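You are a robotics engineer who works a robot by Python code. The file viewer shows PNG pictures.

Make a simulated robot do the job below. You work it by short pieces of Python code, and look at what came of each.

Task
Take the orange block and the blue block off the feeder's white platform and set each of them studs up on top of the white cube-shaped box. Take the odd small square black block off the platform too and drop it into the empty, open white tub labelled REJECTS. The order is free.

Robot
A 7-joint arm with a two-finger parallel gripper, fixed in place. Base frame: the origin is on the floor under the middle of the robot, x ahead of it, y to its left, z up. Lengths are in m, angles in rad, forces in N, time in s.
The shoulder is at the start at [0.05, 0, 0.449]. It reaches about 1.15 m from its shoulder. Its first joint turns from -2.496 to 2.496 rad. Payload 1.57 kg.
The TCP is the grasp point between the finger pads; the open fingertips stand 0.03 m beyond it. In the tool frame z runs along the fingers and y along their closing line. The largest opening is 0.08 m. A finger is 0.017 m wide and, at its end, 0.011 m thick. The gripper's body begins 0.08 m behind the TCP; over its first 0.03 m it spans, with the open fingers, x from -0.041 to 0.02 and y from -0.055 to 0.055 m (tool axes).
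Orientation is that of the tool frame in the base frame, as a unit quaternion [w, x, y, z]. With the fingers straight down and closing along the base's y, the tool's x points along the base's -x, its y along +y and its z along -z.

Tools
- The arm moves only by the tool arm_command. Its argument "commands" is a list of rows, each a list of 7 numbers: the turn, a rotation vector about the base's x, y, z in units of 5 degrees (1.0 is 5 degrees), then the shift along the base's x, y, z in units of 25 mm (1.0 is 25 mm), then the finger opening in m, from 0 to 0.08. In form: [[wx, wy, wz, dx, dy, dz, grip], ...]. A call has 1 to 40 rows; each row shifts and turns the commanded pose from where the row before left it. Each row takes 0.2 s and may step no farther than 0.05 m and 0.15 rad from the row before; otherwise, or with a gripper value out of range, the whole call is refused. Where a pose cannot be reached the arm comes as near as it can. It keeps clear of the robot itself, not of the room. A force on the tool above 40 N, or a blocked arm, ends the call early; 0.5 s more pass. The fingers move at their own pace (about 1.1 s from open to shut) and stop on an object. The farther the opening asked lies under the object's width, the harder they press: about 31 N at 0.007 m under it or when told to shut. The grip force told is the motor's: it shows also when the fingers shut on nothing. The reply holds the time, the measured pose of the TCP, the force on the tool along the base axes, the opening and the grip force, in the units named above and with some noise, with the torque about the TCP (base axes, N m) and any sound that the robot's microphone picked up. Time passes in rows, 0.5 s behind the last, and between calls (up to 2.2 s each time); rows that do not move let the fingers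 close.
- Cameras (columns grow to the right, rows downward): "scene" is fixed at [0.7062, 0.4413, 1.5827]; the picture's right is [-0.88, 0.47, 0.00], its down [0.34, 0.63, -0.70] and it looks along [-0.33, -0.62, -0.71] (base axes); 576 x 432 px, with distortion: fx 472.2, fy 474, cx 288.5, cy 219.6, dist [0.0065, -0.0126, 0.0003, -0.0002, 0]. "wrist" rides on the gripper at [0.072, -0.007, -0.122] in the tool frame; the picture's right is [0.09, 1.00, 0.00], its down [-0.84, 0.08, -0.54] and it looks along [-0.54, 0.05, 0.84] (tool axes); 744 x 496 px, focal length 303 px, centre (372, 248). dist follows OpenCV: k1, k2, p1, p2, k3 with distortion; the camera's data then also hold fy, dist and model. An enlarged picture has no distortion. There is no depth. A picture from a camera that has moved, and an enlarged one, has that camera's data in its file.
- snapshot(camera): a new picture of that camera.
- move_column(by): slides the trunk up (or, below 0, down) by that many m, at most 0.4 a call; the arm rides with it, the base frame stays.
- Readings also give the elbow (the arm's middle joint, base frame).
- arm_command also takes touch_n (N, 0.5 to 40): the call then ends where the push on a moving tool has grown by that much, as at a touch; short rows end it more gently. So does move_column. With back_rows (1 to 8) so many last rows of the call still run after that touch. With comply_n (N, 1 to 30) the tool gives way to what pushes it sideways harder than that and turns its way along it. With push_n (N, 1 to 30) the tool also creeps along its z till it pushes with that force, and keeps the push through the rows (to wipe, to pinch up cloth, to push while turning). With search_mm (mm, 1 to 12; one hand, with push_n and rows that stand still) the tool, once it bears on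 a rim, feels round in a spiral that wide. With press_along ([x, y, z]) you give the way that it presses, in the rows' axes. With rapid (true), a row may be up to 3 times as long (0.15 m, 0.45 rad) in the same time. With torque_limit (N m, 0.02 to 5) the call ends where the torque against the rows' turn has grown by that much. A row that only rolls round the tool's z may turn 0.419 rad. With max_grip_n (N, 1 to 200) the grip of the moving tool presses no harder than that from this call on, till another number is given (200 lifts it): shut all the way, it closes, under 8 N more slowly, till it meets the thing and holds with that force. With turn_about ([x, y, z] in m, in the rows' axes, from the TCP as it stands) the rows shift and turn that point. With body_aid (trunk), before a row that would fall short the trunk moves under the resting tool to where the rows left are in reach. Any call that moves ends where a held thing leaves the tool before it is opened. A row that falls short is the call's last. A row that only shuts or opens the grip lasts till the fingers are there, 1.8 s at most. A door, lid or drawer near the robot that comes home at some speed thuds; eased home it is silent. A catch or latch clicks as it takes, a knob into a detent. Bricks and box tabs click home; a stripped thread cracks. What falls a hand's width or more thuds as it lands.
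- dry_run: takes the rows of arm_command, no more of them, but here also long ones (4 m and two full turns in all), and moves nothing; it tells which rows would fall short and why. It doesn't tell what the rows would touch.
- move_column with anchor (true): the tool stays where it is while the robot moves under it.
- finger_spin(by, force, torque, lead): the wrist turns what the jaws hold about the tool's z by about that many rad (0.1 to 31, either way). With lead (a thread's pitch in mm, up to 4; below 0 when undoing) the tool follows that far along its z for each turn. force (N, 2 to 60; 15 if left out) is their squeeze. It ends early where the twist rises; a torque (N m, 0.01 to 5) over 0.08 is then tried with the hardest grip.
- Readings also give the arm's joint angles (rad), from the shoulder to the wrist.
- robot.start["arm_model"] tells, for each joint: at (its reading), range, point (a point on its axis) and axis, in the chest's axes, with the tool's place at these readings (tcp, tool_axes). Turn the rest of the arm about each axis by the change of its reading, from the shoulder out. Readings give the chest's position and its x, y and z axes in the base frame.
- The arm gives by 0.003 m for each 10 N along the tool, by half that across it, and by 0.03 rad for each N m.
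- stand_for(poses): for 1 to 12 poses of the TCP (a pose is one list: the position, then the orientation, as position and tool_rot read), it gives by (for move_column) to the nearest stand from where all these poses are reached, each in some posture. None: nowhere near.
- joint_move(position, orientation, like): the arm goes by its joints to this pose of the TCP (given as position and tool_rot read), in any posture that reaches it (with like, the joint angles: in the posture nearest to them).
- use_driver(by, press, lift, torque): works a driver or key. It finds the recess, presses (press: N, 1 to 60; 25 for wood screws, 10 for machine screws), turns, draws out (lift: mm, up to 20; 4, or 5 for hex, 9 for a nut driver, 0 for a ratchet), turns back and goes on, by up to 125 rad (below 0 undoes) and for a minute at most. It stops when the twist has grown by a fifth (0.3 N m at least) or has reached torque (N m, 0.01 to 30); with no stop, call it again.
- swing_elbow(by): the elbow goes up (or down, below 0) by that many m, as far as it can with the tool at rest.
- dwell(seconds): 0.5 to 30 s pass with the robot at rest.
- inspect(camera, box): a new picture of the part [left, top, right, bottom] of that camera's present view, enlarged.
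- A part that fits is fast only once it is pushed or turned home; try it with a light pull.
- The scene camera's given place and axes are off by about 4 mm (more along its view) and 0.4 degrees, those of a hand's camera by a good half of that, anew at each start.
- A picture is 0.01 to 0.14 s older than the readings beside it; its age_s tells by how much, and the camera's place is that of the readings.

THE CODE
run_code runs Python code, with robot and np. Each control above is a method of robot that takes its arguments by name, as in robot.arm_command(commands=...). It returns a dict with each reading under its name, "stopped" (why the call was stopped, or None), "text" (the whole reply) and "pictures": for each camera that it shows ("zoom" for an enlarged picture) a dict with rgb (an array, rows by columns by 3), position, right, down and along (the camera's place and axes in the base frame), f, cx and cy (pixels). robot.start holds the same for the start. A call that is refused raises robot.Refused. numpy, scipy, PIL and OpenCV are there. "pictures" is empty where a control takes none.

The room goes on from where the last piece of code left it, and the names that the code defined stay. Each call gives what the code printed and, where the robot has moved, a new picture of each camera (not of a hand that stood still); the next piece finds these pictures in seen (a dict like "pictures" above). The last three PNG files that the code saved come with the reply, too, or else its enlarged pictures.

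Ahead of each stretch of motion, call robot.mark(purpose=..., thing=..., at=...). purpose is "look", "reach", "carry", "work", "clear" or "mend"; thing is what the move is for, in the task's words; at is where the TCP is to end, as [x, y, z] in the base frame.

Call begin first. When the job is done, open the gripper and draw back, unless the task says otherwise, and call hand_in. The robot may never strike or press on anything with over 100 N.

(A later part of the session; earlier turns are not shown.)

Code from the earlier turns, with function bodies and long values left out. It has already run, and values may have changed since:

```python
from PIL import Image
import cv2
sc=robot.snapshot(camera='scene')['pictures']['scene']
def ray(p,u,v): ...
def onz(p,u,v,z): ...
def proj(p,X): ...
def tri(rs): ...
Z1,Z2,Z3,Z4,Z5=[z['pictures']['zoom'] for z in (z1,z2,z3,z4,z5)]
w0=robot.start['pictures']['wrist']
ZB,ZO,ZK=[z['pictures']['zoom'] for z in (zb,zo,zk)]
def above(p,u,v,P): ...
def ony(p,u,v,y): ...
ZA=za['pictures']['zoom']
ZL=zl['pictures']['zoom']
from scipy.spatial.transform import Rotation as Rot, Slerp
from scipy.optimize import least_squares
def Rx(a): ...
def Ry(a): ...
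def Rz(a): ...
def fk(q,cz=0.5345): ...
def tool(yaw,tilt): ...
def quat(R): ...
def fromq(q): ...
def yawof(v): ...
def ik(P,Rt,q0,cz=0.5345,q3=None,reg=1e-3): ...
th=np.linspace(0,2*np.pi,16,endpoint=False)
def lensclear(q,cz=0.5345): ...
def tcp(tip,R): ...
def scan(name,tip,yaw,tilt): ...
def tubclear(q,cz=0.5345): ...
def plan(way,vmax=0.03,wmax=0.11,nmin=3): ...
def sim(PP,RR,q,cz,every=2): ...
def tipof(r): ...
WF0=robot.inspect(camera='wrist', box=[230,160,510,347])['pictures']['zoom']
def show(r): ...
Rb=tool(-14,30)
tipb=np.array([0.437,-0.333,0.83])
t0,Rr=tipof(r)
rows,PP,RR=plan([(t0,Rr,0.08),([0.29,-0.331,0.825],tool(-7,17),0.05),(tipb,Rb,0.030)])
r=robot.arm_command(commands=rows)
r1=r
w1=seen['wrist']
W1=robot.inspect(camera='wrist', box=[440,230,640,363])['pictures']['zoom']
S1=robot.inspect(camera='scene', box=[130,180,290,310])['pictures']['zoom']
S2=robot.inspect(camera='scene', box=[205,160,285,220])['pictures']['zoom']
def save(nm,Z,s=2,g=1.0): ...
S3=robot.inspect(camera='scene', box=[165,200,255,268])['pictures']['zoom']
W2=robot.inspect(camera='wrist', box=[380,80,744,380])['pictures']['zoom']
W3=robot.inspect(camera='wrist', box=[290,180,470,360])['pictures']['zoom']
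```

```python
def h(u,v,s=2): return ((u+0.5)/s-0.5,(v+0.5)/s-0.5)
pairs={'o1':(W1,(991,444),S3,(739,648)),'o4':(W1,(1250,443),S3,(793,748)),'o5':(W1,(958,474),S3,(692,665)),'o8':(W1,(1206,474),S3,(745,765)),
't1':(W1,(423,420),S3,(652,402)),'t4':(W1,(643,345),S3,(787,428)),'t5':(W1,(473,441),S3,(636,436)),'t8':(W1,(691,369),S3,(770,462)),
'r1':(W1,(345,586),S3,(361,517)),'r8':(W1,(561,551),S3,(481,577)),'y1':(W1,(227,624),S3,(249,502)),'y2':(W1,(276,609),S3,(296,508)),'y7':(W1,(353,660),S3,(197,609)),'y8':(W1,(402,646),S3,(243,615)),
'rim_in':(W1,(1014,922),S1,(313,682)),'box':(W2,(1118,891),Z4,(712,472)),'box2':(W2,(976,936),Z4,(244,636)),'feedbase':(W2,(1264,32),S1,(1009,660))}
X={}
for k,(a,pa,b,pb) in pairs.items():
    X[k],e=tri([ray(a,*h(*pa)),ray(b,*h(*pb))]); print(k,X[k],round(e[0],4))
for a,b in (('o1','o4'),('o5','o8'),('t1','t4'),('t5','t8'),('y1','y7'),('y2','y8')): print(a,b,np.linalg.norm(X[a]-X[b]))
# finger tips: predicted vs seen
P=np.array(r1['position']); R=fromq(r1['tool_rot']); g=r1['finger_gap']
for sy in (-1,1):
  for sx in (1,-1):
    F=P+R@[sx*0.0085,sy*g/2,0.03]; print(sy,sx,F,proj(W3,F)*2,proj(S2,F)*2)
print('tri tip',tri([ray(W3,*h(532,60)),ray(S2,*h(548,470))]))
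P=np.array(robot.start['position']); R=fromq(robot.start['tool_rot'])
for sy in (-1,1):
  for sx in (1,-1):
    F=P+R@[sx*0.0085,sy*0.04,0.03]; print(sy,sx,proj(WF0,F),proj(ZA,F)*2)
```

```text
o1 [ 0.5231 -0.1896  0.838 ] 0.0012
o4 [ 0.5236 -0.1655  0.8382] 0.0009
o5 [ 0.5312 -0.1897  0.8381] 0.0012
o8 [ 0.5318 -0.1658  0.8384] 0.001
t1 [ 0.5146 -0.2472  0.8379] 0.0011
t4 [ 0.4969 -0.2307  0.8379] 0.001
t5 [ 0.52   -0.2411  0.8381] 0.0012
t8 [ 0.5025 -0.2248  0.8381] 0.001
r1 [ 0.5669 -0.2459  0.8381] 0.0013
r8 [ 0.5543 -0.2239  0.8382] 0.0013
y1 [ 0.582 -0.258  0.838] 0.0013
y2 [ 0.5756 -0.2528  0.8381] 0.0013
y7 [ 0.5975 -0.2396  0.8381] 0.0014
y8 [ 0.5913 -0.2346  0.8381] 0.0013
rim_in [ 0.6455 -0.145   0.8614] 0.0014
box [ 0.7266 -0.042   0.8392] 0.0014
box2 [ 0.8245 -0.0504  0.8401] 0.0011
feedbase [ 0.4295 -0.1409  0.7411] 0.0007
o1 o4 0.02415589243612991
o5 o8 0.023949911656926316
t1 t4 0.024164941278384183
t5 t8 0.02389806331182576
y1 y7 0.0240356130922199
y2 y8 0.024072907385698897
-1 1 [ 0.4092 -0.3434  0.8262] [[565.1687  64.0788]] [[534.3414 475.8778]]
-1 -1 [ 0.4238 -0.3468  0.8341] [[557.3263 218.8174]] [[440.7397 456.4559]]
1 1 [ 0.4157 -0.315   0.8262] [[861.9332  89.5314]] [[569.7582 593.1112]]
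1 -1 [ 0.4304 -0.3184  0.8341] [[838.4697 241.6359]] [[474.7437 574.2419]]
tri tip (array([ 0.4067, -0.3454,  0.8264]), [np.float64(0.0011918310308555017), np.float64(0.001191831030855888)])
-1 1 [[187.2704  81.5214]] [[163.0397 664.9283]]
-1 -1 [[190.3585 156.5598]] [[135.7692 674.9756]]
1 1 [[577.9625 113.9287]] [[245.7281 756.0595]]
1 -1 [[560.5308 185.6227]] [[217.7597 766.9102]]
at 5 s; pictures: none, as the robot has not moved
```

```python
ZS=0.8381; ZF=ZS-0.0114; ZRIM=0.8612; ZT=0.741
OFF=np.array([0.002,0.002,0])
def s3(u,v,z): return onz(S3,*h(u,v),z)+OFF
B=[s3(*q,ZF+0.0096) for q in [(744,148),(920,118),(934,175),(759,208)]]
K=[s3(*q,ZF+0.0096) for q in [(164,291),(256,292),(241,358),(148,355)]]
print('blue',np.mean(B,0),yawof(B[0]-B[1]+B[3]-B[2]),B)
print('black',np.mean(K,0),yawof(K[0]-K[1]+K[3]-K[2]),K)
Oc=(X['o1']+X['o4']+X['o5']+X['o8'])/4+OFF; print('orange',Oc,yawof(X['o1']-X['o4']+X['o5']-X['o8']))
print('floor corner',s3(939,55,ZF),s3(0,386,ZF), onz(W1,*h(947,684),ZF)+OFF)
ri=onz(S2,*h(463,482),ZRIM); print('rim inner',ri+OFF,'outer',onz(S2,*h(476,460),ZRIM)+OFF,'chamfer top',above(S2,*h(473,583),ri)+OFF, above(W1,*h(970,765),X['rim_in'])+OFF,'rim inner far',onz(S1,*h(146,301),ZRIM)+OFF)
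BX=[onz(Z4,*q,0.8397)+OFF for q in [(97,132),(316,61),(356,236),(122,318)]]; print('box',BX,np.mean(BX,0))
Tb=onz(Z3,201,391,ZT); zt=above(Z3,207,329,Tb)[2]
T=[onz(Z3,*q,zt)+OFF for q in [(207,329),(461,234),(361,81),(118,168)]]; print('tub',T,np.mean(T,0))
print('table edge',onz(sc,278,182.5,ZT),onz(sc,383,318,ZT))
eb=onz(sc,304,262,ZT); print('estop',eb,above(sc,305,245,eb))
for z in (1.18,1.19,1.2): print(onz(ZL,290,367,z))
pb=onz(W3,*h(635,195),ZT); print('post',pb)
LENS=np.array([0.538,-0.233,1.19])
LP=np.vstack([LENS+np.c_[r_*np.cos(th),r_*np.sin(th),np.full(16,h_)] for r_,h_ in ((0.001,0),(0.016,0),(0.021,0.015),(0.021,0.04),(0.031,0.065))])
TP=np.vstack([np.linspace(T[i-1],T[i],15) for i in range(4)]+[np.c_[np.full(40,0.273),np.linspace(-0.3,0.3,40),np.full(40,ZT)]])
cz=0.5725
def scan(name,tip,yaw,tilt,q3s=(0,0.15,0.3)):
    Rt=tool(yaw,tilt); P=tcp(tip,Rt); print(name,tip,yaw,tilt)
    for q3 in q3s:
        q,e=ik(P,Rt,np.array([0.3,0.1,q3,0.3,0,0.4,0]),cz,q3=q3,reg=1e-4)
        print('   ',q.round(2),'err %.4f lens %.3f tub %.3f'%(e,lensclear(q,cz),tubclear(q,cz)))
scan('blue up',[0.465,-0.283,0.89],-14,30)
scan('mid',[0.62,-0.19,0.89],-14,30)
scan('box',[0.765,-0.115,0.845],-10,30)
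scan('box up',[0.755,-0.115,0.875],-10,30)
scan('box2 up',[0.76,-0.07,0.875],-6,30)
scan('box2 up',[0.76,-0.07,0.875],-6,35)
scan('orange',[0.529,-0.176,0.832],-91.3,30)
scan('orange up',[0.529,-0.176,0.885],-91.3,30)
scan('orange up',[0.529,-0.176,0.885],-60,30)
scan('orange long',[0.529,-0.176,0.832],-1.3,30)
scan('black',[0.577,-0.298,0.832],-29.5,30)
scan('black up',[0.577,-0.298,0.89],-29.5,30)
scan('black',[0.577,-0.298,0.832],-29.5,20)
scan('tub',[0.347,0.03,0.78],-10,20)
```

```text
blue [ 0.4651 -0.2834  0.8363] -13.65907761419092 [array([ 0.4785, -0.2946,  0.8363]), array([ 0.4481, -0.2869,  0.8363]), array([ 0.4518, -0.2726,  0.8363]), array([ 0.4819, -0.2796,  0.8363])]
black [ 0.5766 -0.2988  0.8363] -29.981037832142658 [array([ 0.5798, -0.3094,  0.8363]), array([ 0.566 , -0.3016,  0.8363]), array([ 0.5735, -0.288 ,  0.8363]), array([ 0.5872, -0.2961,  0.8363])]
orange [ 0.5294 -0.1757  0.8382] -91.38687403878804
floor corner [ 0.4351 -0.3096  0.8267] [ 0.6104 -0.3106  0.8267] [ 0.6529 -0.142   0.8267]
rim inner [ 0.4354 -0.3094  0.8612] outer [ 0.4315 -0.3131  0.8612] chamfer top [ 0.4355 -0.3094  0.8394] [ 0.648  -0.1441  0.8401] rim inner far [ 0.6455 -0.3099  0.8612]
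box [array([ 0.8167, -0.1455,  0.8397]), array([ 0.718 , -0.1362,  0.8397]), array([ 0.7277, -0.038 ,  0.8397]), array([ 0.826 , -0.0474,  0.8397])] [ 0.7721 -0.0918  0.8397]
tub [array([0.4054, 0.0649, 0.7859]), array([0.2975, 0.076 , 0.7859]), array([ 0.2899, -0.002 ,  0.7859]), array([ 0.3979, -0.0124,  0.7859])] [0.3477 0.0316 0.7859]
table edge [ 0.2731 -0.4237  0.741 ] [0.2769 0.0571 0.741 ]
estop [ 0.3476 -0.1502  0.741 ] [ 0.3469 -0.1497  0.7997]
[ 0.5329 -0.2539  1.18  ]
[ 0.5372 -0.2367  1.19  ]
[ 0.5415 -0.2194  1.2   ]
post [ 0.5472 -0.3672  0.741 ]
blue up [0.465, -0.283, 0.89] -14 30
    [ 0.77  0.01  0.    0.29  0.25  0.49 -0.49] err 0.0000 lens 0.139 tub 0.145
    [ 0.44  0.    0.15  0.29 -0.16  0.49 -0.3 ] err 0.0000 lens 0.142 tub 0.153
    [ 0.05 -0.03  0.3   0.27 -0.63  0.52 -0.11] err 0.0000 lens 0.149 tub 0.174
mid [0.62, -0.19, 0.89] -14 30
    [ 0.35  0.1   0.    0.2   0.05  0.5  -0.1 ] err 0.0000 lens 0.065 tub 0.117
    [ 0.02  0.09  0.15  0.19 -0.32  0.51 -0.02] err 0.0000 lens 0.062 tub 0.129
    [-0.37  0.07  0.3   0.16 -0.74  0.54  0.04] err 0.0000 lens 0.060 tub 0.130
box [0.765, -0.115, 0.845] -10 30
    [ 0.15  0.24 -0.    0.06 -0.01  0.55  0.02] err 0.0000 lens 0.111 tub 0.028
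    [-0.15  0.25  0.15  0.03 -0.25  0.57 -0.04] err 0.0000 lens 0.114 tub 0.023
    [-0.47  0.3   0.3  -0.08 -0.41  0.63 -0.19] err 0.0053 lens 0.124 tub 0.000
box up [0.755, -0.115, 0.875] -10 30
    [ 0.16  0.26 -0.    0.   -0.01  0.61  0.01] err 0.0000 lens 0.097 tub 0.014
    [-0.17  0.3   0.15 -0.09 -0.23  0.67 -0.1 ] err 0.0002 lens 0.102 tub 0.000
    [-0.5   0.28  0.3  -0.08 -0.46  0.63 -0.2 ] err 0.0132 lens 0.110 tub 0.000
box2 up [0.76, -0.07, 0.875] -6 30
    [ 0.1   0.26 -0.    0.01 -0.    0.61  0.01] err 0.0000 lens 0.127 tub 0.017
    [-0.23  0.29  0.15 -0.07 -0.23  0.65 -0.1 ] err 0.0000 lens 0.132 tub 0.000
    [-0.56  0.28  0.3  -0.08 -0.45  0.63 -0.2 ] err 0.0128 lens 0.137 tub 0.000
box2 up [0.76, -0.07, 0.875] -6 35
    [ 0.1   0.2  -0.    0.11 -0.01  0.5   0.01] err 0.0000 lens 0.130 tub 0.061
    [-0.22  0.2   0.15  0.09 -0.29  0.51 -0.01] err 0.0000 lens 0.130 tub 0.057
    [-0.57  0.23  0.3  -0.   -0.53  0.56 -0.13] err 0.0000 lens 0.135 tub 0.034
orange [0.529, -0.176, 0.832] -91.3 30
    [-0.01  0.11 -0.    0.23 -0.55  0.62  1.44] err 0.0000 lens 0.165 tub 0.121
    [-0.3   0.1   0.15  0.23 -0.86  0.64  1.5 ] err 0.0000 lens 0.166 tub 0.117
    [-0.63  0.08  0.3   0.2  -1.22  0.68  1.53] err 0.0000 lens 0.166 tub 0.122
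orange up [0.529, -0.176, 0.885] -91.3 30
    [-0.02  0.13 -0.    0.16 -0.6   0.68  1.32] err 0.0016 lens 0.134 tub 0.109
    [-0.36  0.11  0.15  0.17 -0.93  0.68  1.38] err 0.0068 lens 0.137 tub 0.110
    [-0.72  0.07  0.3   0.17 -1.32  0.68  1.45] err 0.0199 lens 0.140 tub 0.128
orange up [0.529, -0.176, 0.885] -60 30
    [ 0.07  0.05 -0.    0.26 -0.43  0.55  0.88] err 0.0000 lens 0.127 tub 0.145
    [-0.26  0.04  0.15  0.25 -0.81  0.58  1.  ] err 0.0000 lens 0.128 tub 0.144
    [-0.66 -0.    0.3   0.23 -1.24  0.63  1.09] err 0.0000 lens 0.130 tub 0.150
orange long [0.529, -0.176, 0.832] -1.3 30
    [ 0.5   0.    0.    0.36  0.25  0.42 -0.5 ] err 0.0000 lens 0.155 tub 0.153
    [ 0.25 -0.    0.15  0.35 -0.16  0.41 -0.29] err 0.0000 lens 0.159 tub 0.160
    [-0.03 -0.03  0.3   0.34 -0.58  0.44 -0.08] err 0.0000 lens 0.155 tub 0.174
black [0.577, -0.298, 0.832] -29.5 30
    [ 0.51  0.08  0.    0.28  0.    0.42 -0.  ] err 0.0000 lens 0.107 tub 0.123
    [ 0.24  0.08  0.15  0.27 -0.37  0.43  0.13] err 0.0000 lens 0.110 tub 0.129
    [-0.06  0.05  0.3   0.25 -0.75  0.46  0.23] err 0.0000 lens 0.113 tub 0.145
black up [0.577, -0.298, 0.89] -29.5 30
    [ 0.51  0.1   0.    0.2   0.    0.5  -0.  ] err 0.0000 lens 0.062 tub 0.115
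    [ 0.18  0.1   0.15  0.19 -0.37  0.51  0.07] err 0.0000 lens 0.064 tub 0.121
    [-0.21  0.07  0.3   0.15 -0.78  0.54  0.12] err 0.0000 lens 0.065 tub 0.131
black [0.577, -0.298, 0.832] -29.5 20
    [ 0.51  0.14  0.    0.18  0.    0.55 -0.  ] err 0.0000 lens 0.065 tub 0.100
    [ 0.21  0.14  0.15  0.17 -0.32  0.56  0.04] err 0.0000 lens 0.067 tub 0.102
    [-0.15  0.12  0.3   0.13 -0.68  0.58  0.05] err 0.0000 lens 0.069 tub 0.109
tub [0.347, 0.03, 0.78] -10 20
    [-0.26 -0.16 -0.    0.49 -0.15  0.44  0.45] err 0.0000 lens 0.355 tub 0.189
    [-0.48 -0.16  0.15  0.49 -0.51  0.48  0.77] err 0.0000 lens 0.359 tub 0.181
    [-0.71 -0.19  0.3   0.48 -0.83  0.55  1.04] err 0.0000 lens 0.361 tub 0.176
at 5 s; pictures: none, as the robot has not moved
```

```python
t0,Rr=tipof(r1)
Rb=tool(-13.7,32); tipb=np.array([0.4725,-0.2840,0.878])
rows,PP,RR=plan([(t0,Rr,0.029),([0.408,-0.329,0.840],tool(-13.3,28),0.026),([0.411,-0.319,0.874],tool(-13.5,30),0.026),([0.44,-0.299,0.889],Rb,0.026),(tipb,Rb,0.026)],vmax=0.014)
for row in rows: row[6]=0.025
sim(PP,RR,r1['joint angles'],cz,1)
robot.mark(purpose='mend',thing='blue block',at=tcp(tipb,Rb).tolist())
r=robot.arm_command(commands=rows); show(r); r2=r
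cur=(tipb,Rb,0.025)
W4=robot.inspect(camera='wrist', box=[300,110,460,250])['pictures']['zoom']
S4=robot.inspect(camera='scene', box=[195,165,275,225])['pictures']['zoom']
save('w4.png',W4,2,0.7); save('s4.png',S4,2,0.7)
```

```text
0 [ 0.42  -0.331  0.83 ] [ 0.61 -0.    0.19  0.33 -0.16  0.45 -0.47] e 0.0000 lens 0.207 tub 0.151
1 [ 0.415 -0.331  0.833] [ 0.61 -0.    0.19  0.34 -0.17  0.45 -0.47] e 0.0000 lens 0.209 tub 0.151
2 [ 0.409 -0.329  0.838] [ 0.62 -0.01  0.19  0.33 -0.17  0.46 -0.47] e 0.0000 lens 0.212 tub 0.152
3 [ 0.408 -0.327  0.849] [ 0.61 -0.01  0.19  0.33 -0.16  0.47 -0.47] e 0.0000 lens 0.208 tub 0.153
4 [ 0.409 -0.323  0.863] [ 0.6  -0.01  0.18  0.32 -0.15  0.48 -0.46] e 0.0000 lens 0.203 tub 0.153
5 [ 0.411 -0.319  0.874] [ 0.6  -0.01  0.18  0.31 -0.14  0.48 -0.45] e 0.0000 lens 0.199 tub 0.154
6 [ 0.417 -0.313  0.881] [ 0.58 -0.01  0.17  0.31 -0.13  0.48 -0.44] e 0.0000 lens 0.193 tub 0.155
7 [ 0.428 -0.306  0.887] [ 0.57 -0.01  0.16  0.31 -0.12  0.48 -0.42] e 0.0000 lens 0.182 tub 0.155
8 [ 0.44  -0.299  0.889] [ 0.55 -0.01  0.15  0.31 -0.1   0.47 -0.4 ] e 0.0000 lens 0.172 tub 0.155
9 [ 0.45  -0.294  0.888] [ 0.54 -0.01  0.14  0.31 -0.09  0.47 -0.38] e 0.0000 lens 0.163 tub 0.154
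10 [ 0.461 -0.289  0.884] [ 0.53 -0.    0.13  0.31 -0.08  0.46 -0.37] e 0.0000 lens 0.156 tub 0.153
11 [ 0.469 -0.285  0.88 ] [ 0.52 -0.    0.13  0.31 -0.07  0.46 -0.36] e 0.0000 lens 0.151 tub 0.153
12 [ 0.472 -0.284  0.878] [ 0.52  0.    0.13  0.31 -0.07  0.45 -0.35] e 0.0000 lens 0.149 tub 0.153
t: 7.4
position: [0.4576, -0.2798, 0.9041]
tool_rot: [0.274, 0.114, 0.955, -0.031]
force: [-0.4, 0.6, -0.8]
ft_torque: [-0.04, -0.01, 0.02]
finger_gap: 0.0255
grasp_force: 0.0
joint angles: [0.517, 0.002, 0.126, 0.311, -0.07, 0.454, -0.351]
elbow: [0.1209, -0.1219, 1.0936]
joints allow a turn about the tool's z of: [3.84, -2.967]
trunk travel left (down, up): [-0.207, 0.003]
chest position: [-0.0001, -0.0005, 0.5721]
chest axes: [[1.0, 0.0, -0.0004], [0.0, 1.0, 0.0], [0.0004, 0.0, 1.0]]
stops so far: 1, the hardest at 44 N
tip [ 0.4731 -0.2834  0.8787] z [ 0.5157 -0.1216 -0.8481] y [0.2345 0.9721 0.0033]
lens 0.149 tub 0.152
at 7 s; pictures: scene, wrist, w4.png, s4.png
```

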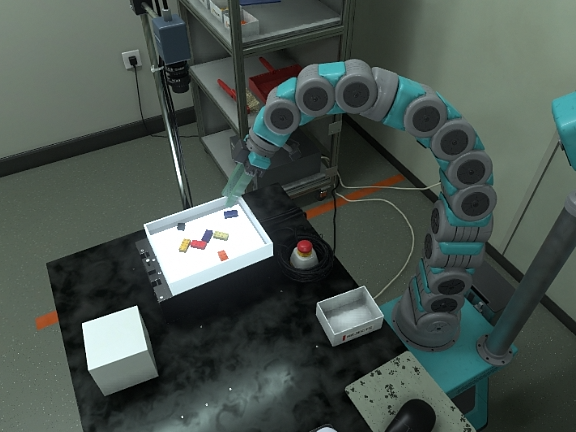

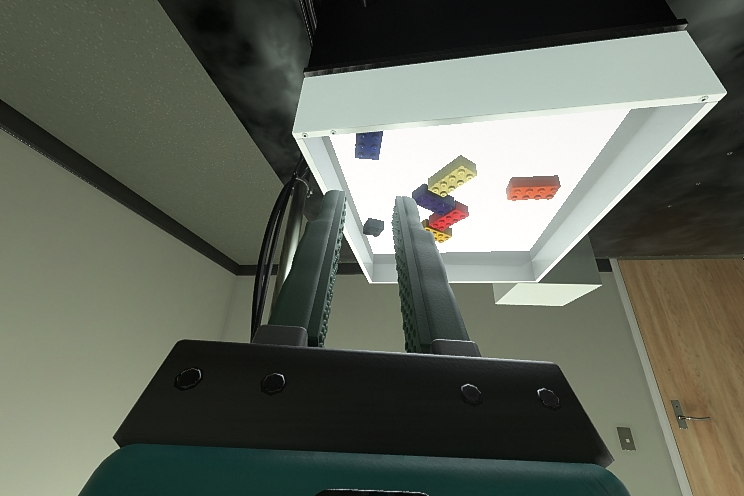

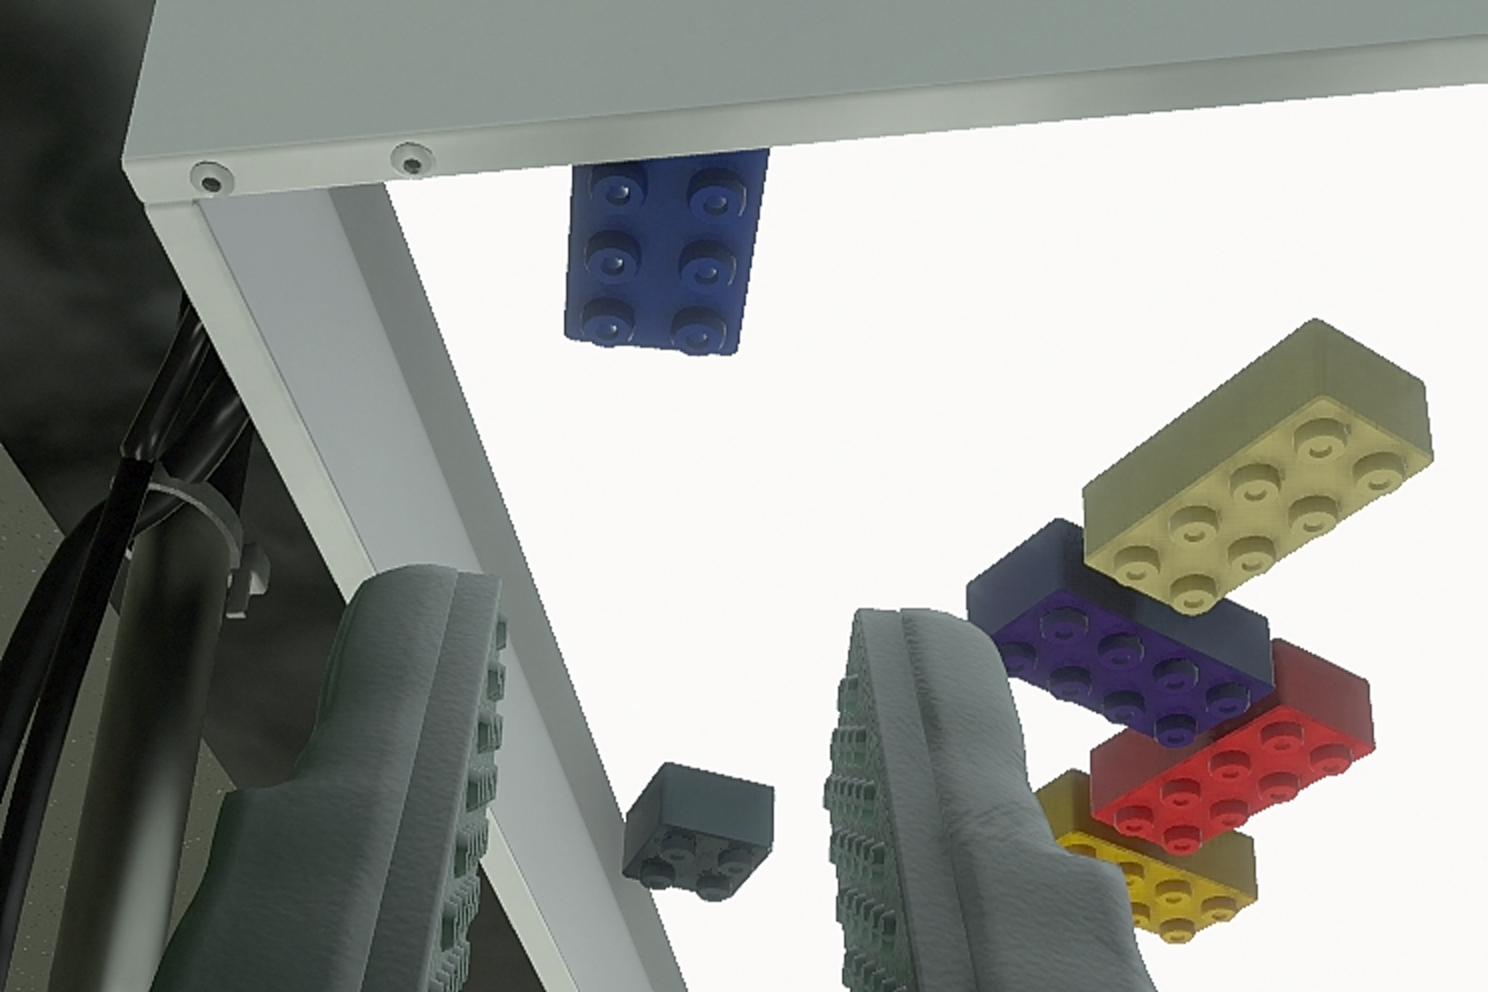

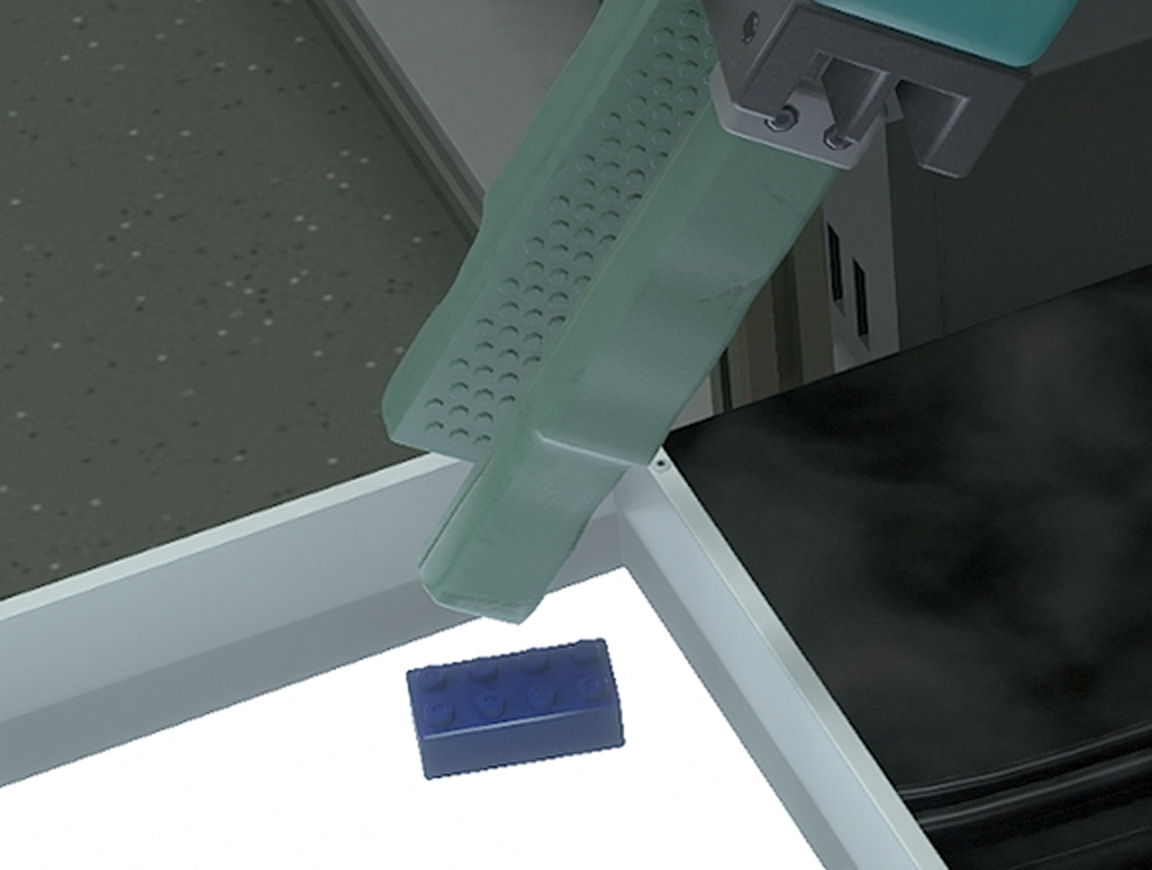

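```python
W5=robot.inspect(camera='wrist', box=[470,140,650,320])['pictures']['zoom']; save('w5.png',W5,2,0.8)
def corr(p,c):
    A=np.c_[p['right'],p['down'],p['along']]; A2=A@Rot.from_rotvec(c[3:]).as_matrix()
    q=dict(p); q['position']=p['position']+A@c[:3]; q['right'],q['down'],q['along']=A2.T; return q
def iss(p): return p['position'][2]>1.5
obs={k:[(a,h(*pa)),(b,h(*pb))] for k,(a,pa,b,pb) in pairs.items() if k!='feedbase'}
for k,q in {'t1':(1137,571),'t4':(1321,445),'t5':(1194,600),'t8':(1381,477),'r1':(1134,824),'r8':(1332,764),'y7':(1177,934),'y8':(1222,912)}.items(): obs[k].append((W4,h(*q)))
obs['b5']=[(W4,h(699,338)),(S3,h(774,183))]; obs['b6']=[(W4,h(707,272)),(S3,h(819,176))]; obs['b7']=[(W4,h(716,202)),(S3,h(864,169))]
obs['s1']=[(W4,h(211,182)),(S2,h(481,483))]; obs['s2']=[(W4,h(412,162)),(S2,h(517,536))]
def fp(r,sx,sy,g=None,P=None):
    g=r['finger_gap'] if g is None else g
    return (np.array(r['position']) if P is None else P)+fromq(r['tool_rot'])@[sx*0.0085,sy*(g/2+0.0008),0.03]
P2=(np.array(r2['position'])+tcp(tipb,Rb))/2
known=[(fp(r2,1,-1,P=P2),W4,h(501,575)),(fp(r2,1,1,P=P2),W4,h(858,608)),(fp(r2,-1,-1,P=P2),S4,h(394,441)),
(fp(r1,1,-1),W3,h(533,60)),(fp(r1,1,1),W3,h(851,89)),(fp(r1,1,-1),S2,h(548,470)),(fp(r1,-1,-1),S2,h(455,453)),
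(fp(robot.start,1,-1),WF0,(171,71)),(fp(robot.start,1,1),WF0,(573,108)),(fp(robot.start,-1,-1),WF0,(174,146)),(fp(robot.start,-1,1),WF0,(558,181))]
keys=list(obs)
def resid(x):
    cs,cw=x[:6],x[6:12]; e=[x[:3]/0.004,x[3:6]/0.007,x[6:9]/0.0025,x[9:12]/0.004]
    def d(Pt,p,uv):
        o,dd=ray(corr(p,cs if iss(p) else cw),*uv); return np.cross(Pt-o,dd)
    for i,k in enumerate(keys):
        Pt=x[13+3*i:16+3*i]
        for p,uv in obs[k]: e.append(d(Pt,p,uv)/0.0004)
        if k[0] in 'otryb' and k[1].isdigit(): e.append([(Pt[2]-x[12])/0.0002])
    for Pt,p,uv in known: e.append(d(Pt,p,uv)/0.0007)
    return np.concatenate(e)
x0=np.r_[np.zeros(12),ZS,np.concatenate([tri([ray(p,*uv) for p,uv in obs[k]])[0] for k in keys])]
sol=least_squares(resid,x0,x_scale=0.001); CS,CW=sol.x[:6],sol.x[6:12]; print(CS,CW,sol.x[12],sol.cost)
print(np.linalg.norm(sol.fun[-36:].reshape(-1,3),axis=1)*0.7)
XX={k:sol.x[13+3*i:16+3*i] for i,k in enumerate(keys)}
for k in keys: print(k,XX[k])
def C(p): return corr(p,CS if iss(p) else CW)
ZS=sol.x[12]; ZF=ZS-0.0114
def w4(u,v,z): return onz(C(W4),*h(u,v),z)
bs=[w4(*q,ZS) for q in [(607,329),(612,263),(617,192),(699,338),(707,272),(716,202)]]
print('blue c',(bs[1]+bs[2]+bs[4]+bs[5])/4,yawof(bs[0]-bs[2]+bs[3]-bs[5]))
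print('floor edge',w4(385,184,ZF),w4(622,820,ZF),'rim in',w4(197,201,XX['rim_in'][2]),w4(372,570,XX['rim_in'][2]))
print('black bottom',[w4(*q,ZF) for q in [(623,820),(667,762),(774,786)]])
print('tan height',above(C(W4),*h(1315,318),w4(1323,396,ZS-0.0018)))
# finger profile
R=fromq(r2['tool_rot'])
for q in [(501,575),(400,567),(360,585),(330,680),(295,780),(224,795),(155,985)]:
    o,d=ray(C(W4),*h(*q)); o=R.T@(o-P2); d=R.T@d; print(o+d*(0.0075-o[0])/d[0])
```

```text
[ 0.0024  0.0006  0.001   0.0009 -0.0042 -0.01  ] [ 0.0012  0.0005  0.0026 -0.0024  0.0053 -0.0141] 0.8373652630276408 37.48084713695163
[0.3317 0.6924 0.5317 1.4409 1.3666 1.0893 0.5434 0.7627 0.1108 0.9418
 0.319  0.5062]
o1 [ 0.5237 -0.1884  0.8373]
o4 [ 0.5239 -0.1644  0.8373]
o5 [ 0.5319 -0.1884  0.8373]
o8 [ 0.5321 -0.1647  0.8373]
t1 [ 0.5161 -0.2454  0.8374]
t4 [ 0.4981 -0.2293  0.8373]
t5 [ 0.5214 -0.2394  0.8374]
t8 [ 0.5035 -0.2234  0.8373]
r1 [ 0.5683 -0.2436  0.8373]
r8 [ 0.5553 -0.2219  0.8373]
y1 [ 0.5838 -0.2555  0.8374]
y2 [ 0.5773 -0.2505  0.8374]
y7 [ 0.5988 -0.237   0.8373]
y8 [ 0.5925 -0.2319  0.8373]
rim_in [ 0.6457 -0.1422  0.86  ]
box [ 0.7254 -0.039   0.8369]
box2 [ 0.8235 -0.046   0.838 ]
b5 [ 0.4783 -0.284   0.8375]
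b6 [ 0.4706 -0.2822  0.8375]
b7 [ 0.4629 -0.2803  0.8374]
s1 [ 0.4341 -0.3086  0.8623]
s2 [ 0.434  -0.2949  0.8622]
blue c [ 0.4663 -0.2851  0.8374] -13.454397335407606
floor edge [ 0.4697 -0.3113  0.826 ] [ 0.583  -0.3105  0.826 ] rim in [ 0.4377 -0.3112  0.86  ] [ 0.4798 -0.3111  0.86  ]
black bottom [array([ 0.583 , -0.3104,  0.826 ]), array([ 0.5684, -0.302 ,  0.826 ]), array([ 0.5751, -0.2889,  0.826 ])]
tan height [ 0.4931 -0.2295  0.8265]
[ 0.0075 -0.013   0.0325]
[ 0.0075 -0.0206  0.0321]
[ 0.0075 -0.0231  0.0279]
[ 0.0075 -0.0229  0.0115]
[ 0.0075 -0.0229 -0.003 ]
[ 0.0075 -0.0267 -0.0057]
[ 0.0075 -0.0264 -0.0268]
at 7 s; pictures: w5.png
```

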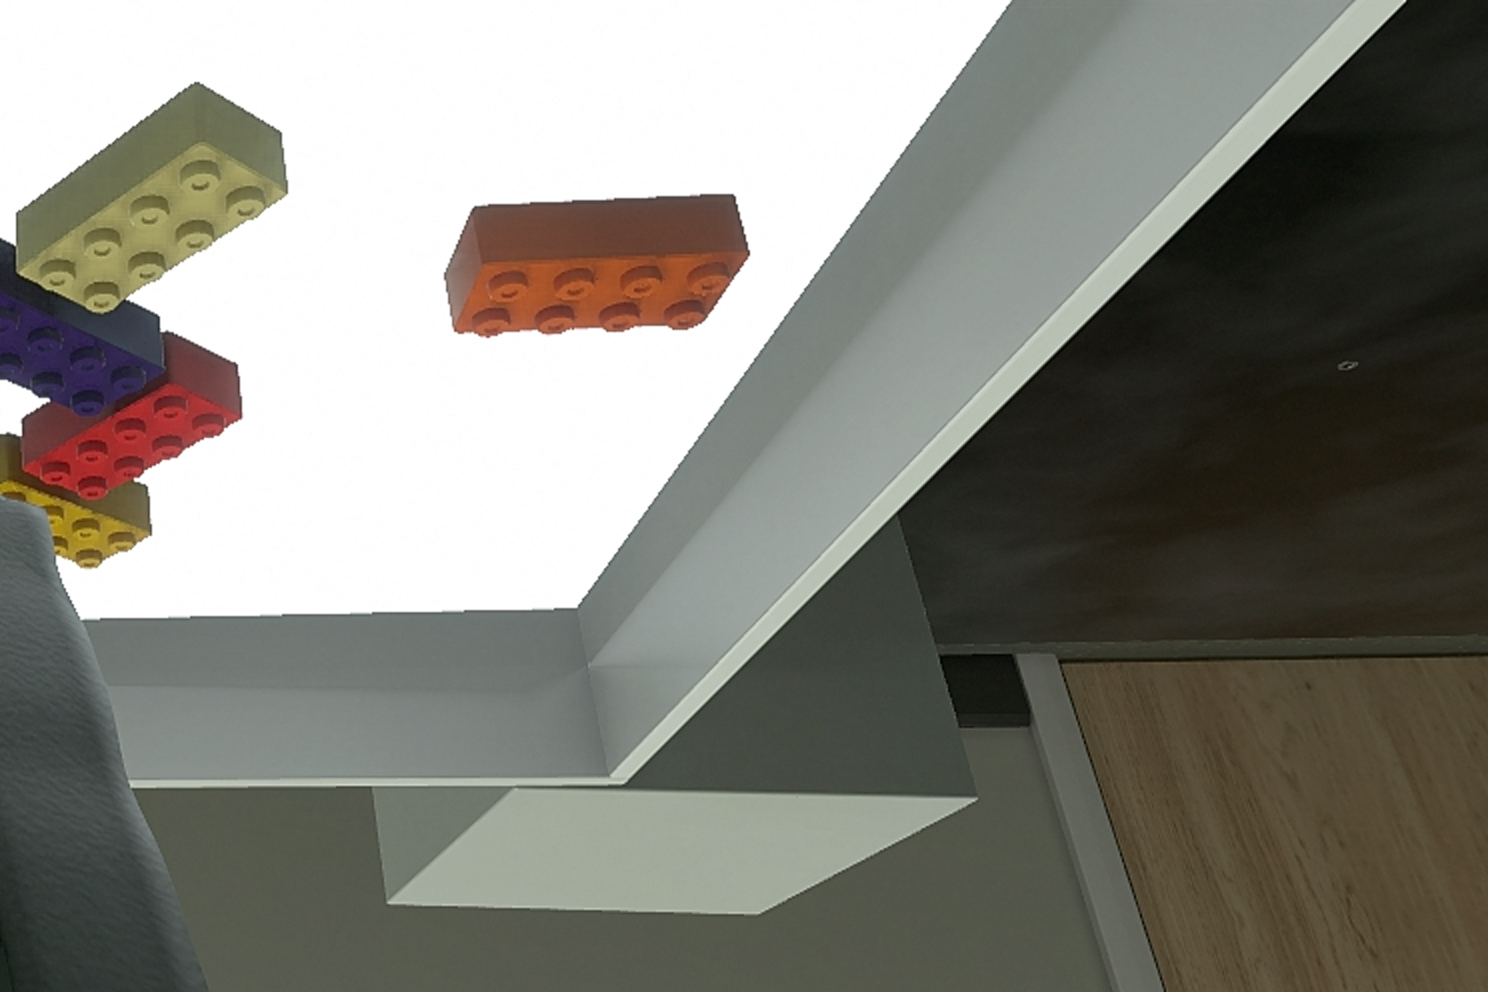

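```python
def go(way,vmax=0.03,wmax=0.11,grip=None,**kw):
    global cur
    rows,PP,RR=plan([cur]+way,vmax,wmax)
    if grip is not None:
        for row in rows: row[6]=grip
    r=robot.arm_command(commands=rows,**kw)
    if r['stopped']:
        t,R=tipof(r); cur=(t,R,rows[-1][6])
    else: cur=(np.array(way[-1][0],float),way[-1][1],rows[-1][6])
    return r
ax=Rz(np.radians(-13.7))[:,0]; ay=Rb[:,1]
gb=tipb+0.0015*ax-0.0028*ay; gb[2]=0.8318
m1=tipb+0.001*ax-0.001*ay; m1[2]=0.862
m2=gb.copy(); m2[2]=0.845
robot.mark(purpose='reach',thing='blue block',at=tcp(gb,Rb).tolist())
r=go([(m1,Rb,0.022),(m2,Rb,0.022),(gb,Rb,0.022)],vmax=0.005,grip=0.0218,touch_n=4); show(r); r3=r
W6=robot.inspect(camera='wrist', box=[300,150,460,290])['pictures']['zoom']
S5=robot.inspect(camera='scene', box=[195,170,275,230])['pictures']['zoom']
save('w4.png',W6,1,0.7); save('s4.png',S5,2,0.7)
```

```text
t: 10.5
position: [0.4587, -0.2831, 0.8603]
tool_rot: [0.273, 0.115, 0.955, -0.033]
force: [-0.6, -0.3, 1.1]
ft_torque: [-0.02, -0.02, 0.01]
finger_gap: 0.0223
grasp_force: 0.1
joint angles: [0.539, -0.007, 0.14, 0.358, -0.093, 0.401, -0.36]
elbow: [0.1225, -0.1309, 1.0807]
joints allow a turn about the tool's z of: [3.84, -3.142]
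trunk travel left (down, up): [-0.207, 0.003]
chest position: [-0.0002, -0.0005, 0.5721]
chest axes: [[1.0, 0.0, -0.0002], [0.0, 1.0, 0.0], [0.0002, 0.0, 1.0]]
stops so far: 1, the hardest at 44 N
stopped in row 12: the force on the tool changed by as much as was asked; the commanded pose now lies on the row's line, as far along as the tool got
tip [ 0.4741 -0.2869  0.8348] z [ 0.5134 -0.1257 -0.8489] y [ 0.2375  0.9714 -0.0002]
lens 0.174 tub 0.154
at 10 s; pictures: scene, wrist, w4.png, s4.png
```

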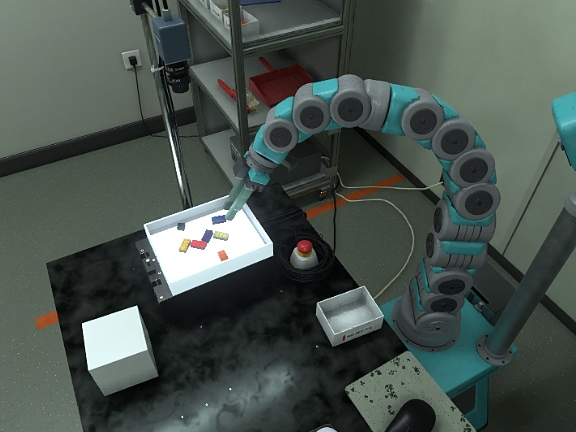

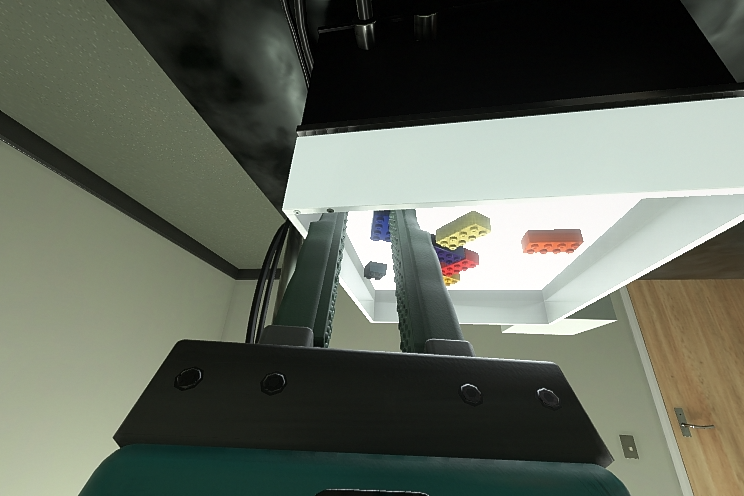

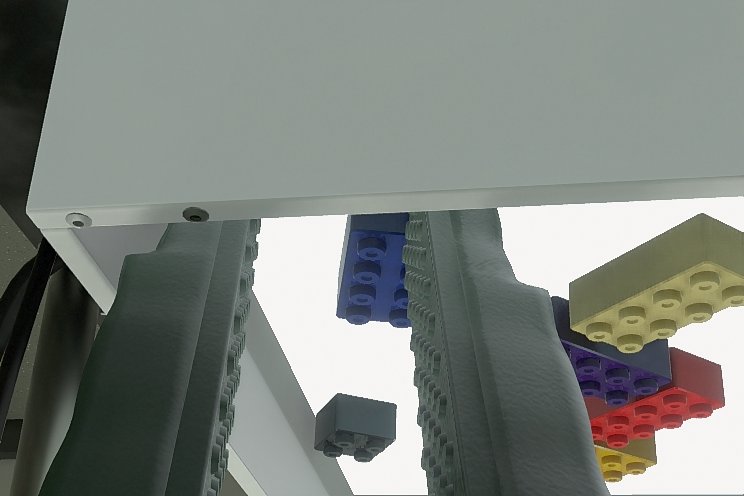

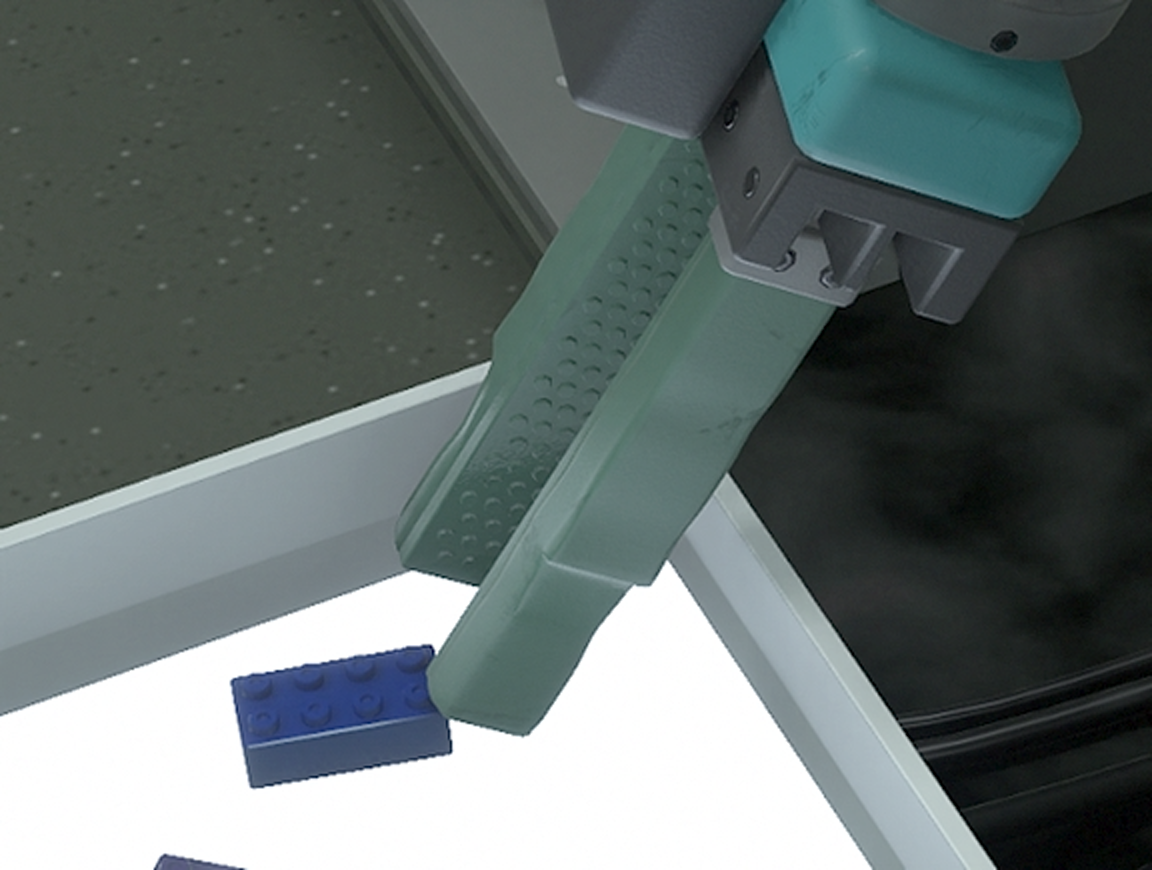

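```python
S6=robot.inspect(camera='scene', box=[165,200,255,268])['pictures']['zoom']
save('s6.png',S6,2,0.7); save('w6.png',W6,2,0.7)
def s_(Z,u,v,z): return onz(C(Z),*h(u,v),z)
old=[s_(S4,*q,ZS) for q in [(440,713),(490,703),(541,695),(591,686)]]
new=[s_(S5,*q,ZS) for q in [(264,721),(316,712),(368,704),(419,695)]]
print(old,new,np.mean(new,0)-np.mean(old,0))
print('bottom edge',s_(S5,251,787,ZF),s_(S5,452,752,ZF))
print('wrist',[onz(C(W6),*q,ZS) for q in [(371,252),(366,275),(362,297),(358,317),(401,320)]])
print('tan via wrist',[onz(C(W6),*q,ZS) for q in [(598,333),(704,281),(631,345)]],XX['t1'],XX['t4'],XX['t5'])
for sy in (-1,1):
  for sx in (1,-1): print(sy,sx,fp(r3,sx,sy),proj(C(S5),fp(r3,sx,sy))*2)
```

```text
[array([ 0.4779, -0.2843,  0.8374]), array([ 0.4702, -0.2827,  0.8374]), array([ 0.4625, -0.2807,  0.8374]), array([ 0.4548, -0.279 ,  0.8374])] [array([ 0.5084, -0.2806,  0.8374]), array([ 0.5006, -0.2788,  0.8374]), array([ 0.4929, -0.2767,  0.8374]), array([ 0.4852, -0.2749,  0.8374])] [0.0305 0.0039 0.    ]
bottom edge [ 0.5124 -0.2793  0.826 ] [ 0.4821 -0.272   0.826 ]
wrist [array([ 0.4817, -0.2839,  0.8374]), array([ 0.4891, -0.2856,  0.8374]), array([ 0.4968, -0.2873,  0.8374]), array([ 0.5043, -0.2891,  0.8374]), array([ 0.5057, -0.2815,  0.8374])]
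tan via wrist [array([ 0.512 , -0.2467,  0.8374]), array([ 0.4935, -0.2312,  0.8374]), array([ 0.5172, -0.2405,  0.8374])] [ 0.5161 -0.2454  0.8374] [ 0.4981 -0.2293  0.8373] [ 0.5214 -0.2394  0.8374]
-1 1 [ 0.4643 -0.2968  0.8303] [[493.6124 594.2692]]
-1 -1 [ 0.4783 -0.3002  0.8393] [[397.1028 568.5601]]
1 1 [ 0.4699 -0.2736  0.8303] [[517.6651 699.0499]]
1 -1 [ 0.4839 -0.277   0.8393] [[419.8622 673.8315]]
at 10 s; pictures: s6.png, w6.png
```

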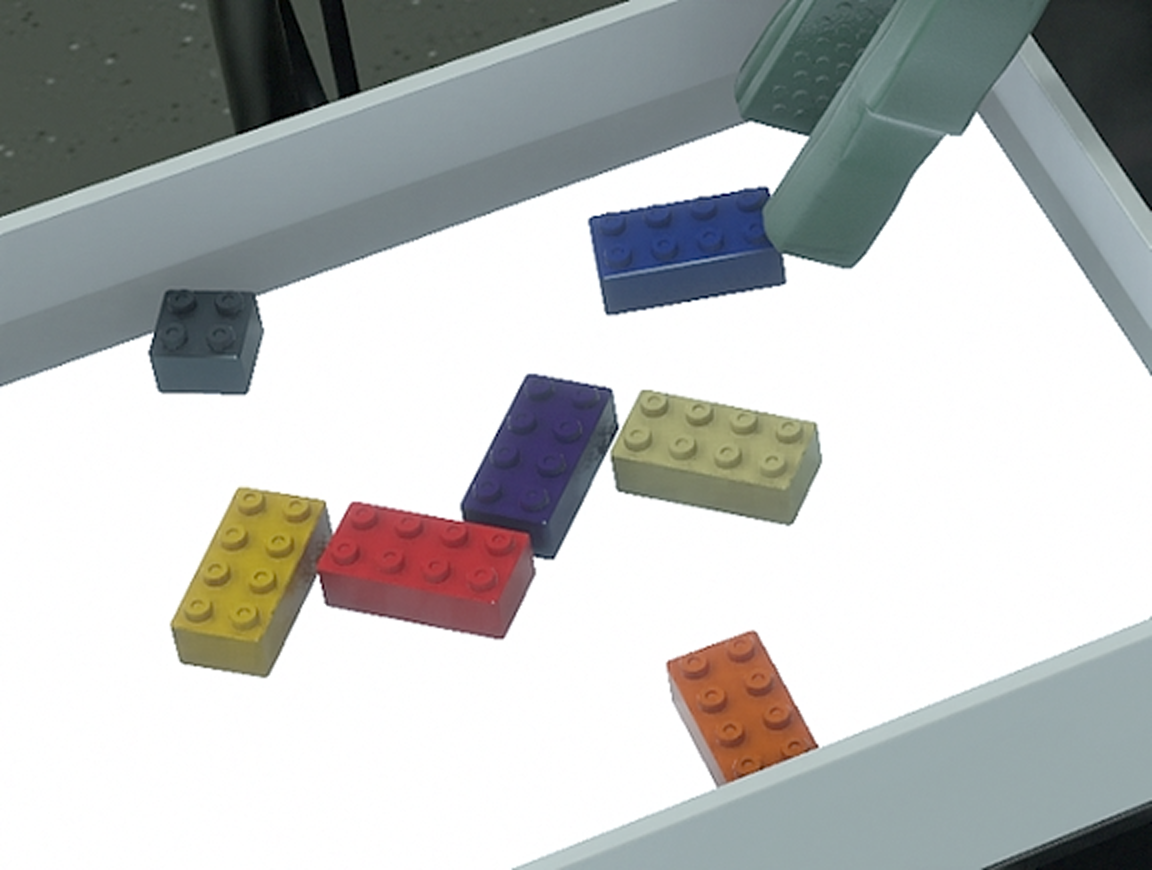

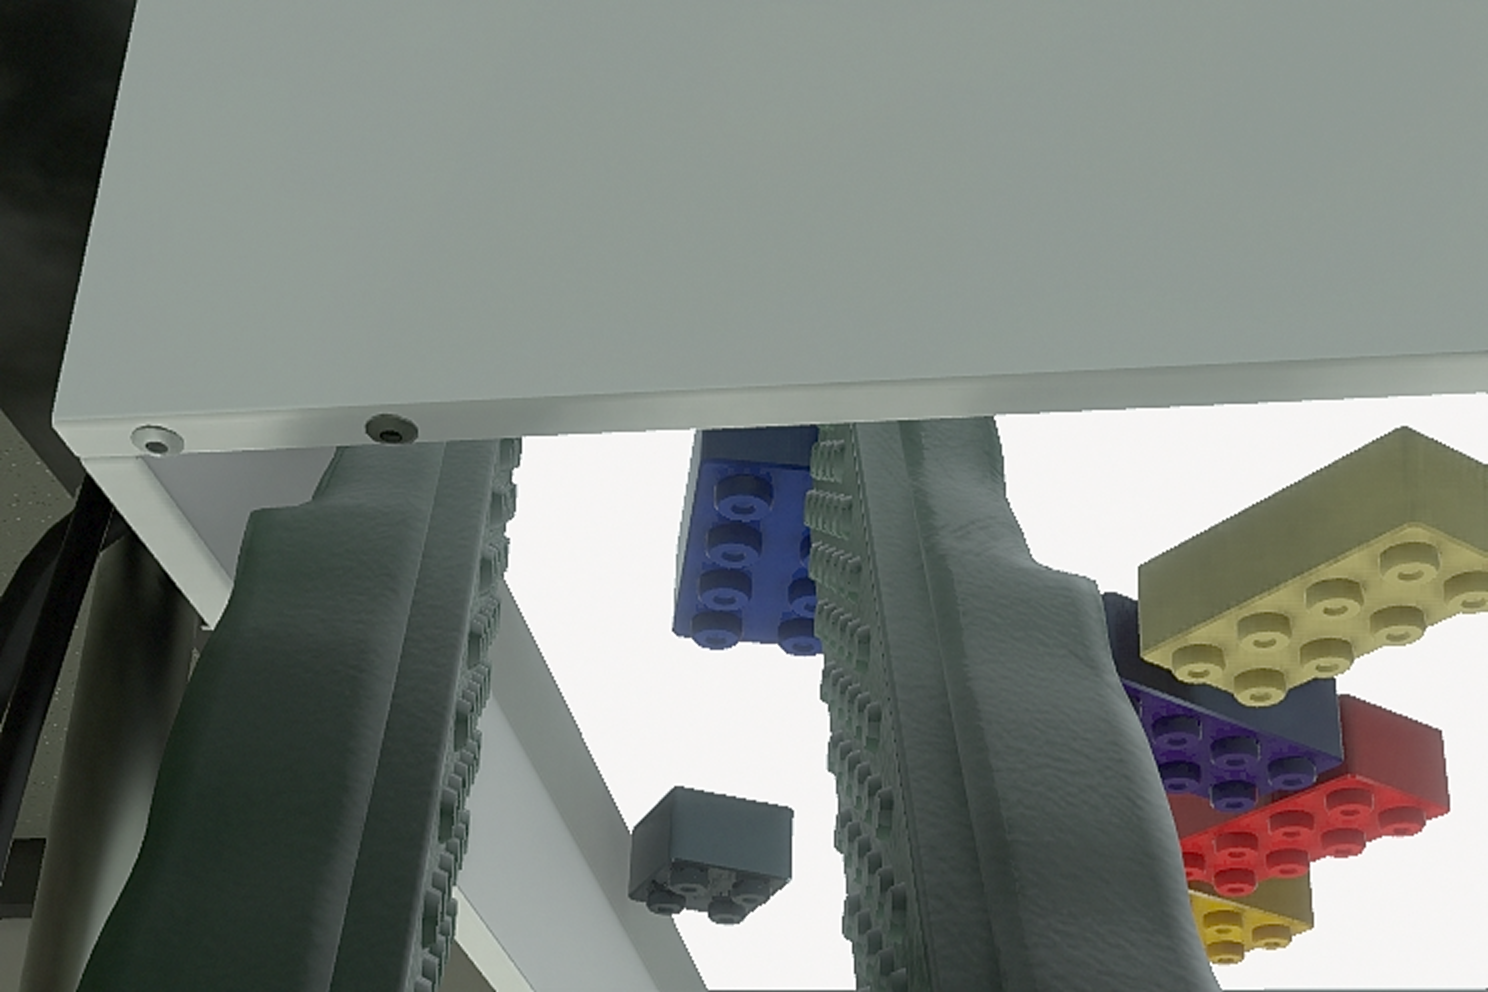

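```python
for rr,Z in ((robot.start,w0),(robot.start,WF0),(r1,w1),(r1,W1),(r1,W3),(r2,W4),(r2,W5),(r3,W6)):
    R=fromq(rr['tool_rot']); p,Rf,_=fk(rr['joint angles'],rr['chest position'][2])
    print(Z['position'],R.T@(Z['position']-rr['position']),R.T@Z['along'],R.T@Z['right'],'fk-read',p-rr['position'])
for i in range(4):
    s=robot.snapshot(camera='wrist'); print(s['pictures']['wrist']['position'],s['pictures']['wrist']['along'],s.get('position'))
W7=robot.inspect(camera='wrist', box=[300,150,460,290])['pictures']['zoom']
print(np.abs(W7['rgb'].astype(float)-W6['rgb']).mean(), cv2.phaseCorrelate(W7['rgb'][200:480,560:,2].astype(float),W6['rgb'][200:480,560:,2].astype(float)))
print('commanded end',tcp(gb,Rb))
```

```text
[ 0.0679 -0.3403  0.8602] [ 0.0735 -0.0074 -0.1228] [-0.5386  0.048   0.8412] [ 0.0887  0.996  -0.0001] fk-read [ 0.002  -0.0015 -0.0008]
[ 0.0679 -0.3403  0.8602] [ 0.0735 -0.0074 -0.1228] [-0.5386  0.048   0.8412] [ 0.0887  0.996  -0.0001] fk-read [ 0.002  -0.0015 -0.0008]
[ 0.2865 -0.3073  0.9323] [ 0.0721 -0.0072 -0.1233] [-0.5393  0.0495  0.8406] [ 0.0911  0.9958 -0.0001] fk-read [ 0.0022 -0.0004 -0.0007]
[ 0.2865 -0.3073  0.9323] [ 0.0721 -0.0072 -0.1233] [-0.5393  0.0495  0.8406] [ 0.0911  0.9958 -0.0001] fk-read [ 0.0022 -0.0004 -0.0007]
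[ 0.2865 -0.3073  0.9323] [ 0.0721 -0.0072 -0.1233] [-0.5393  0.0495  0.8406] [ 0.0911  0.9958 -0.0001] fk-read [ 0.0022 -0.0004 -0.0007]
[ 0.3324 -0.256   0.969 ] [ 0.0736 -0.006  -0.1225] [-0.539   0.0455  0.8411] [0.0898 0.9959 0.0037] fk-read [-0.0002 -0.0004 -0.002 ]
[ 0.3324 -0.256   0.969 ] [ 0.0736 -0.006  -0.1225] [-0.539   0.0455  0.8411] [0.0898 0.9959 0.0037] fk-read [-0.0002 -0.0004 -0.002 ]
[ 0.3325 -0.2619  0.9247] [ 0.0743 -0.0094 -0.1221] [-0.5405  0.052   0.8398] [ 0.0929  0.9956 -0.0017] fk-read [-0.0007 -0.0006 -0.0006]
[ 0.3325 -0.2619  0.9247] [ 0.8892 -0.1639 -0.4272] None
[ 0.3325 -0.2619  0.9247] [ 0.8892 -0.1639 -0.4272] None
[ 0.3325 -0.2619  0.9247] [ 0.8892 -0.1639 -0.4272] None
[ 0.3325 -0.2619  0.9247] [ 0.8892 -0.1639 -0.4272] None
1.6113893224650249 ((-0.008822084404371822, 0.005834697683269496), 0.9961098815101181)
commanded end [ 0.4578 -0.2833  0.8572]
at 10 s; pictures: 060_zoom.png
```

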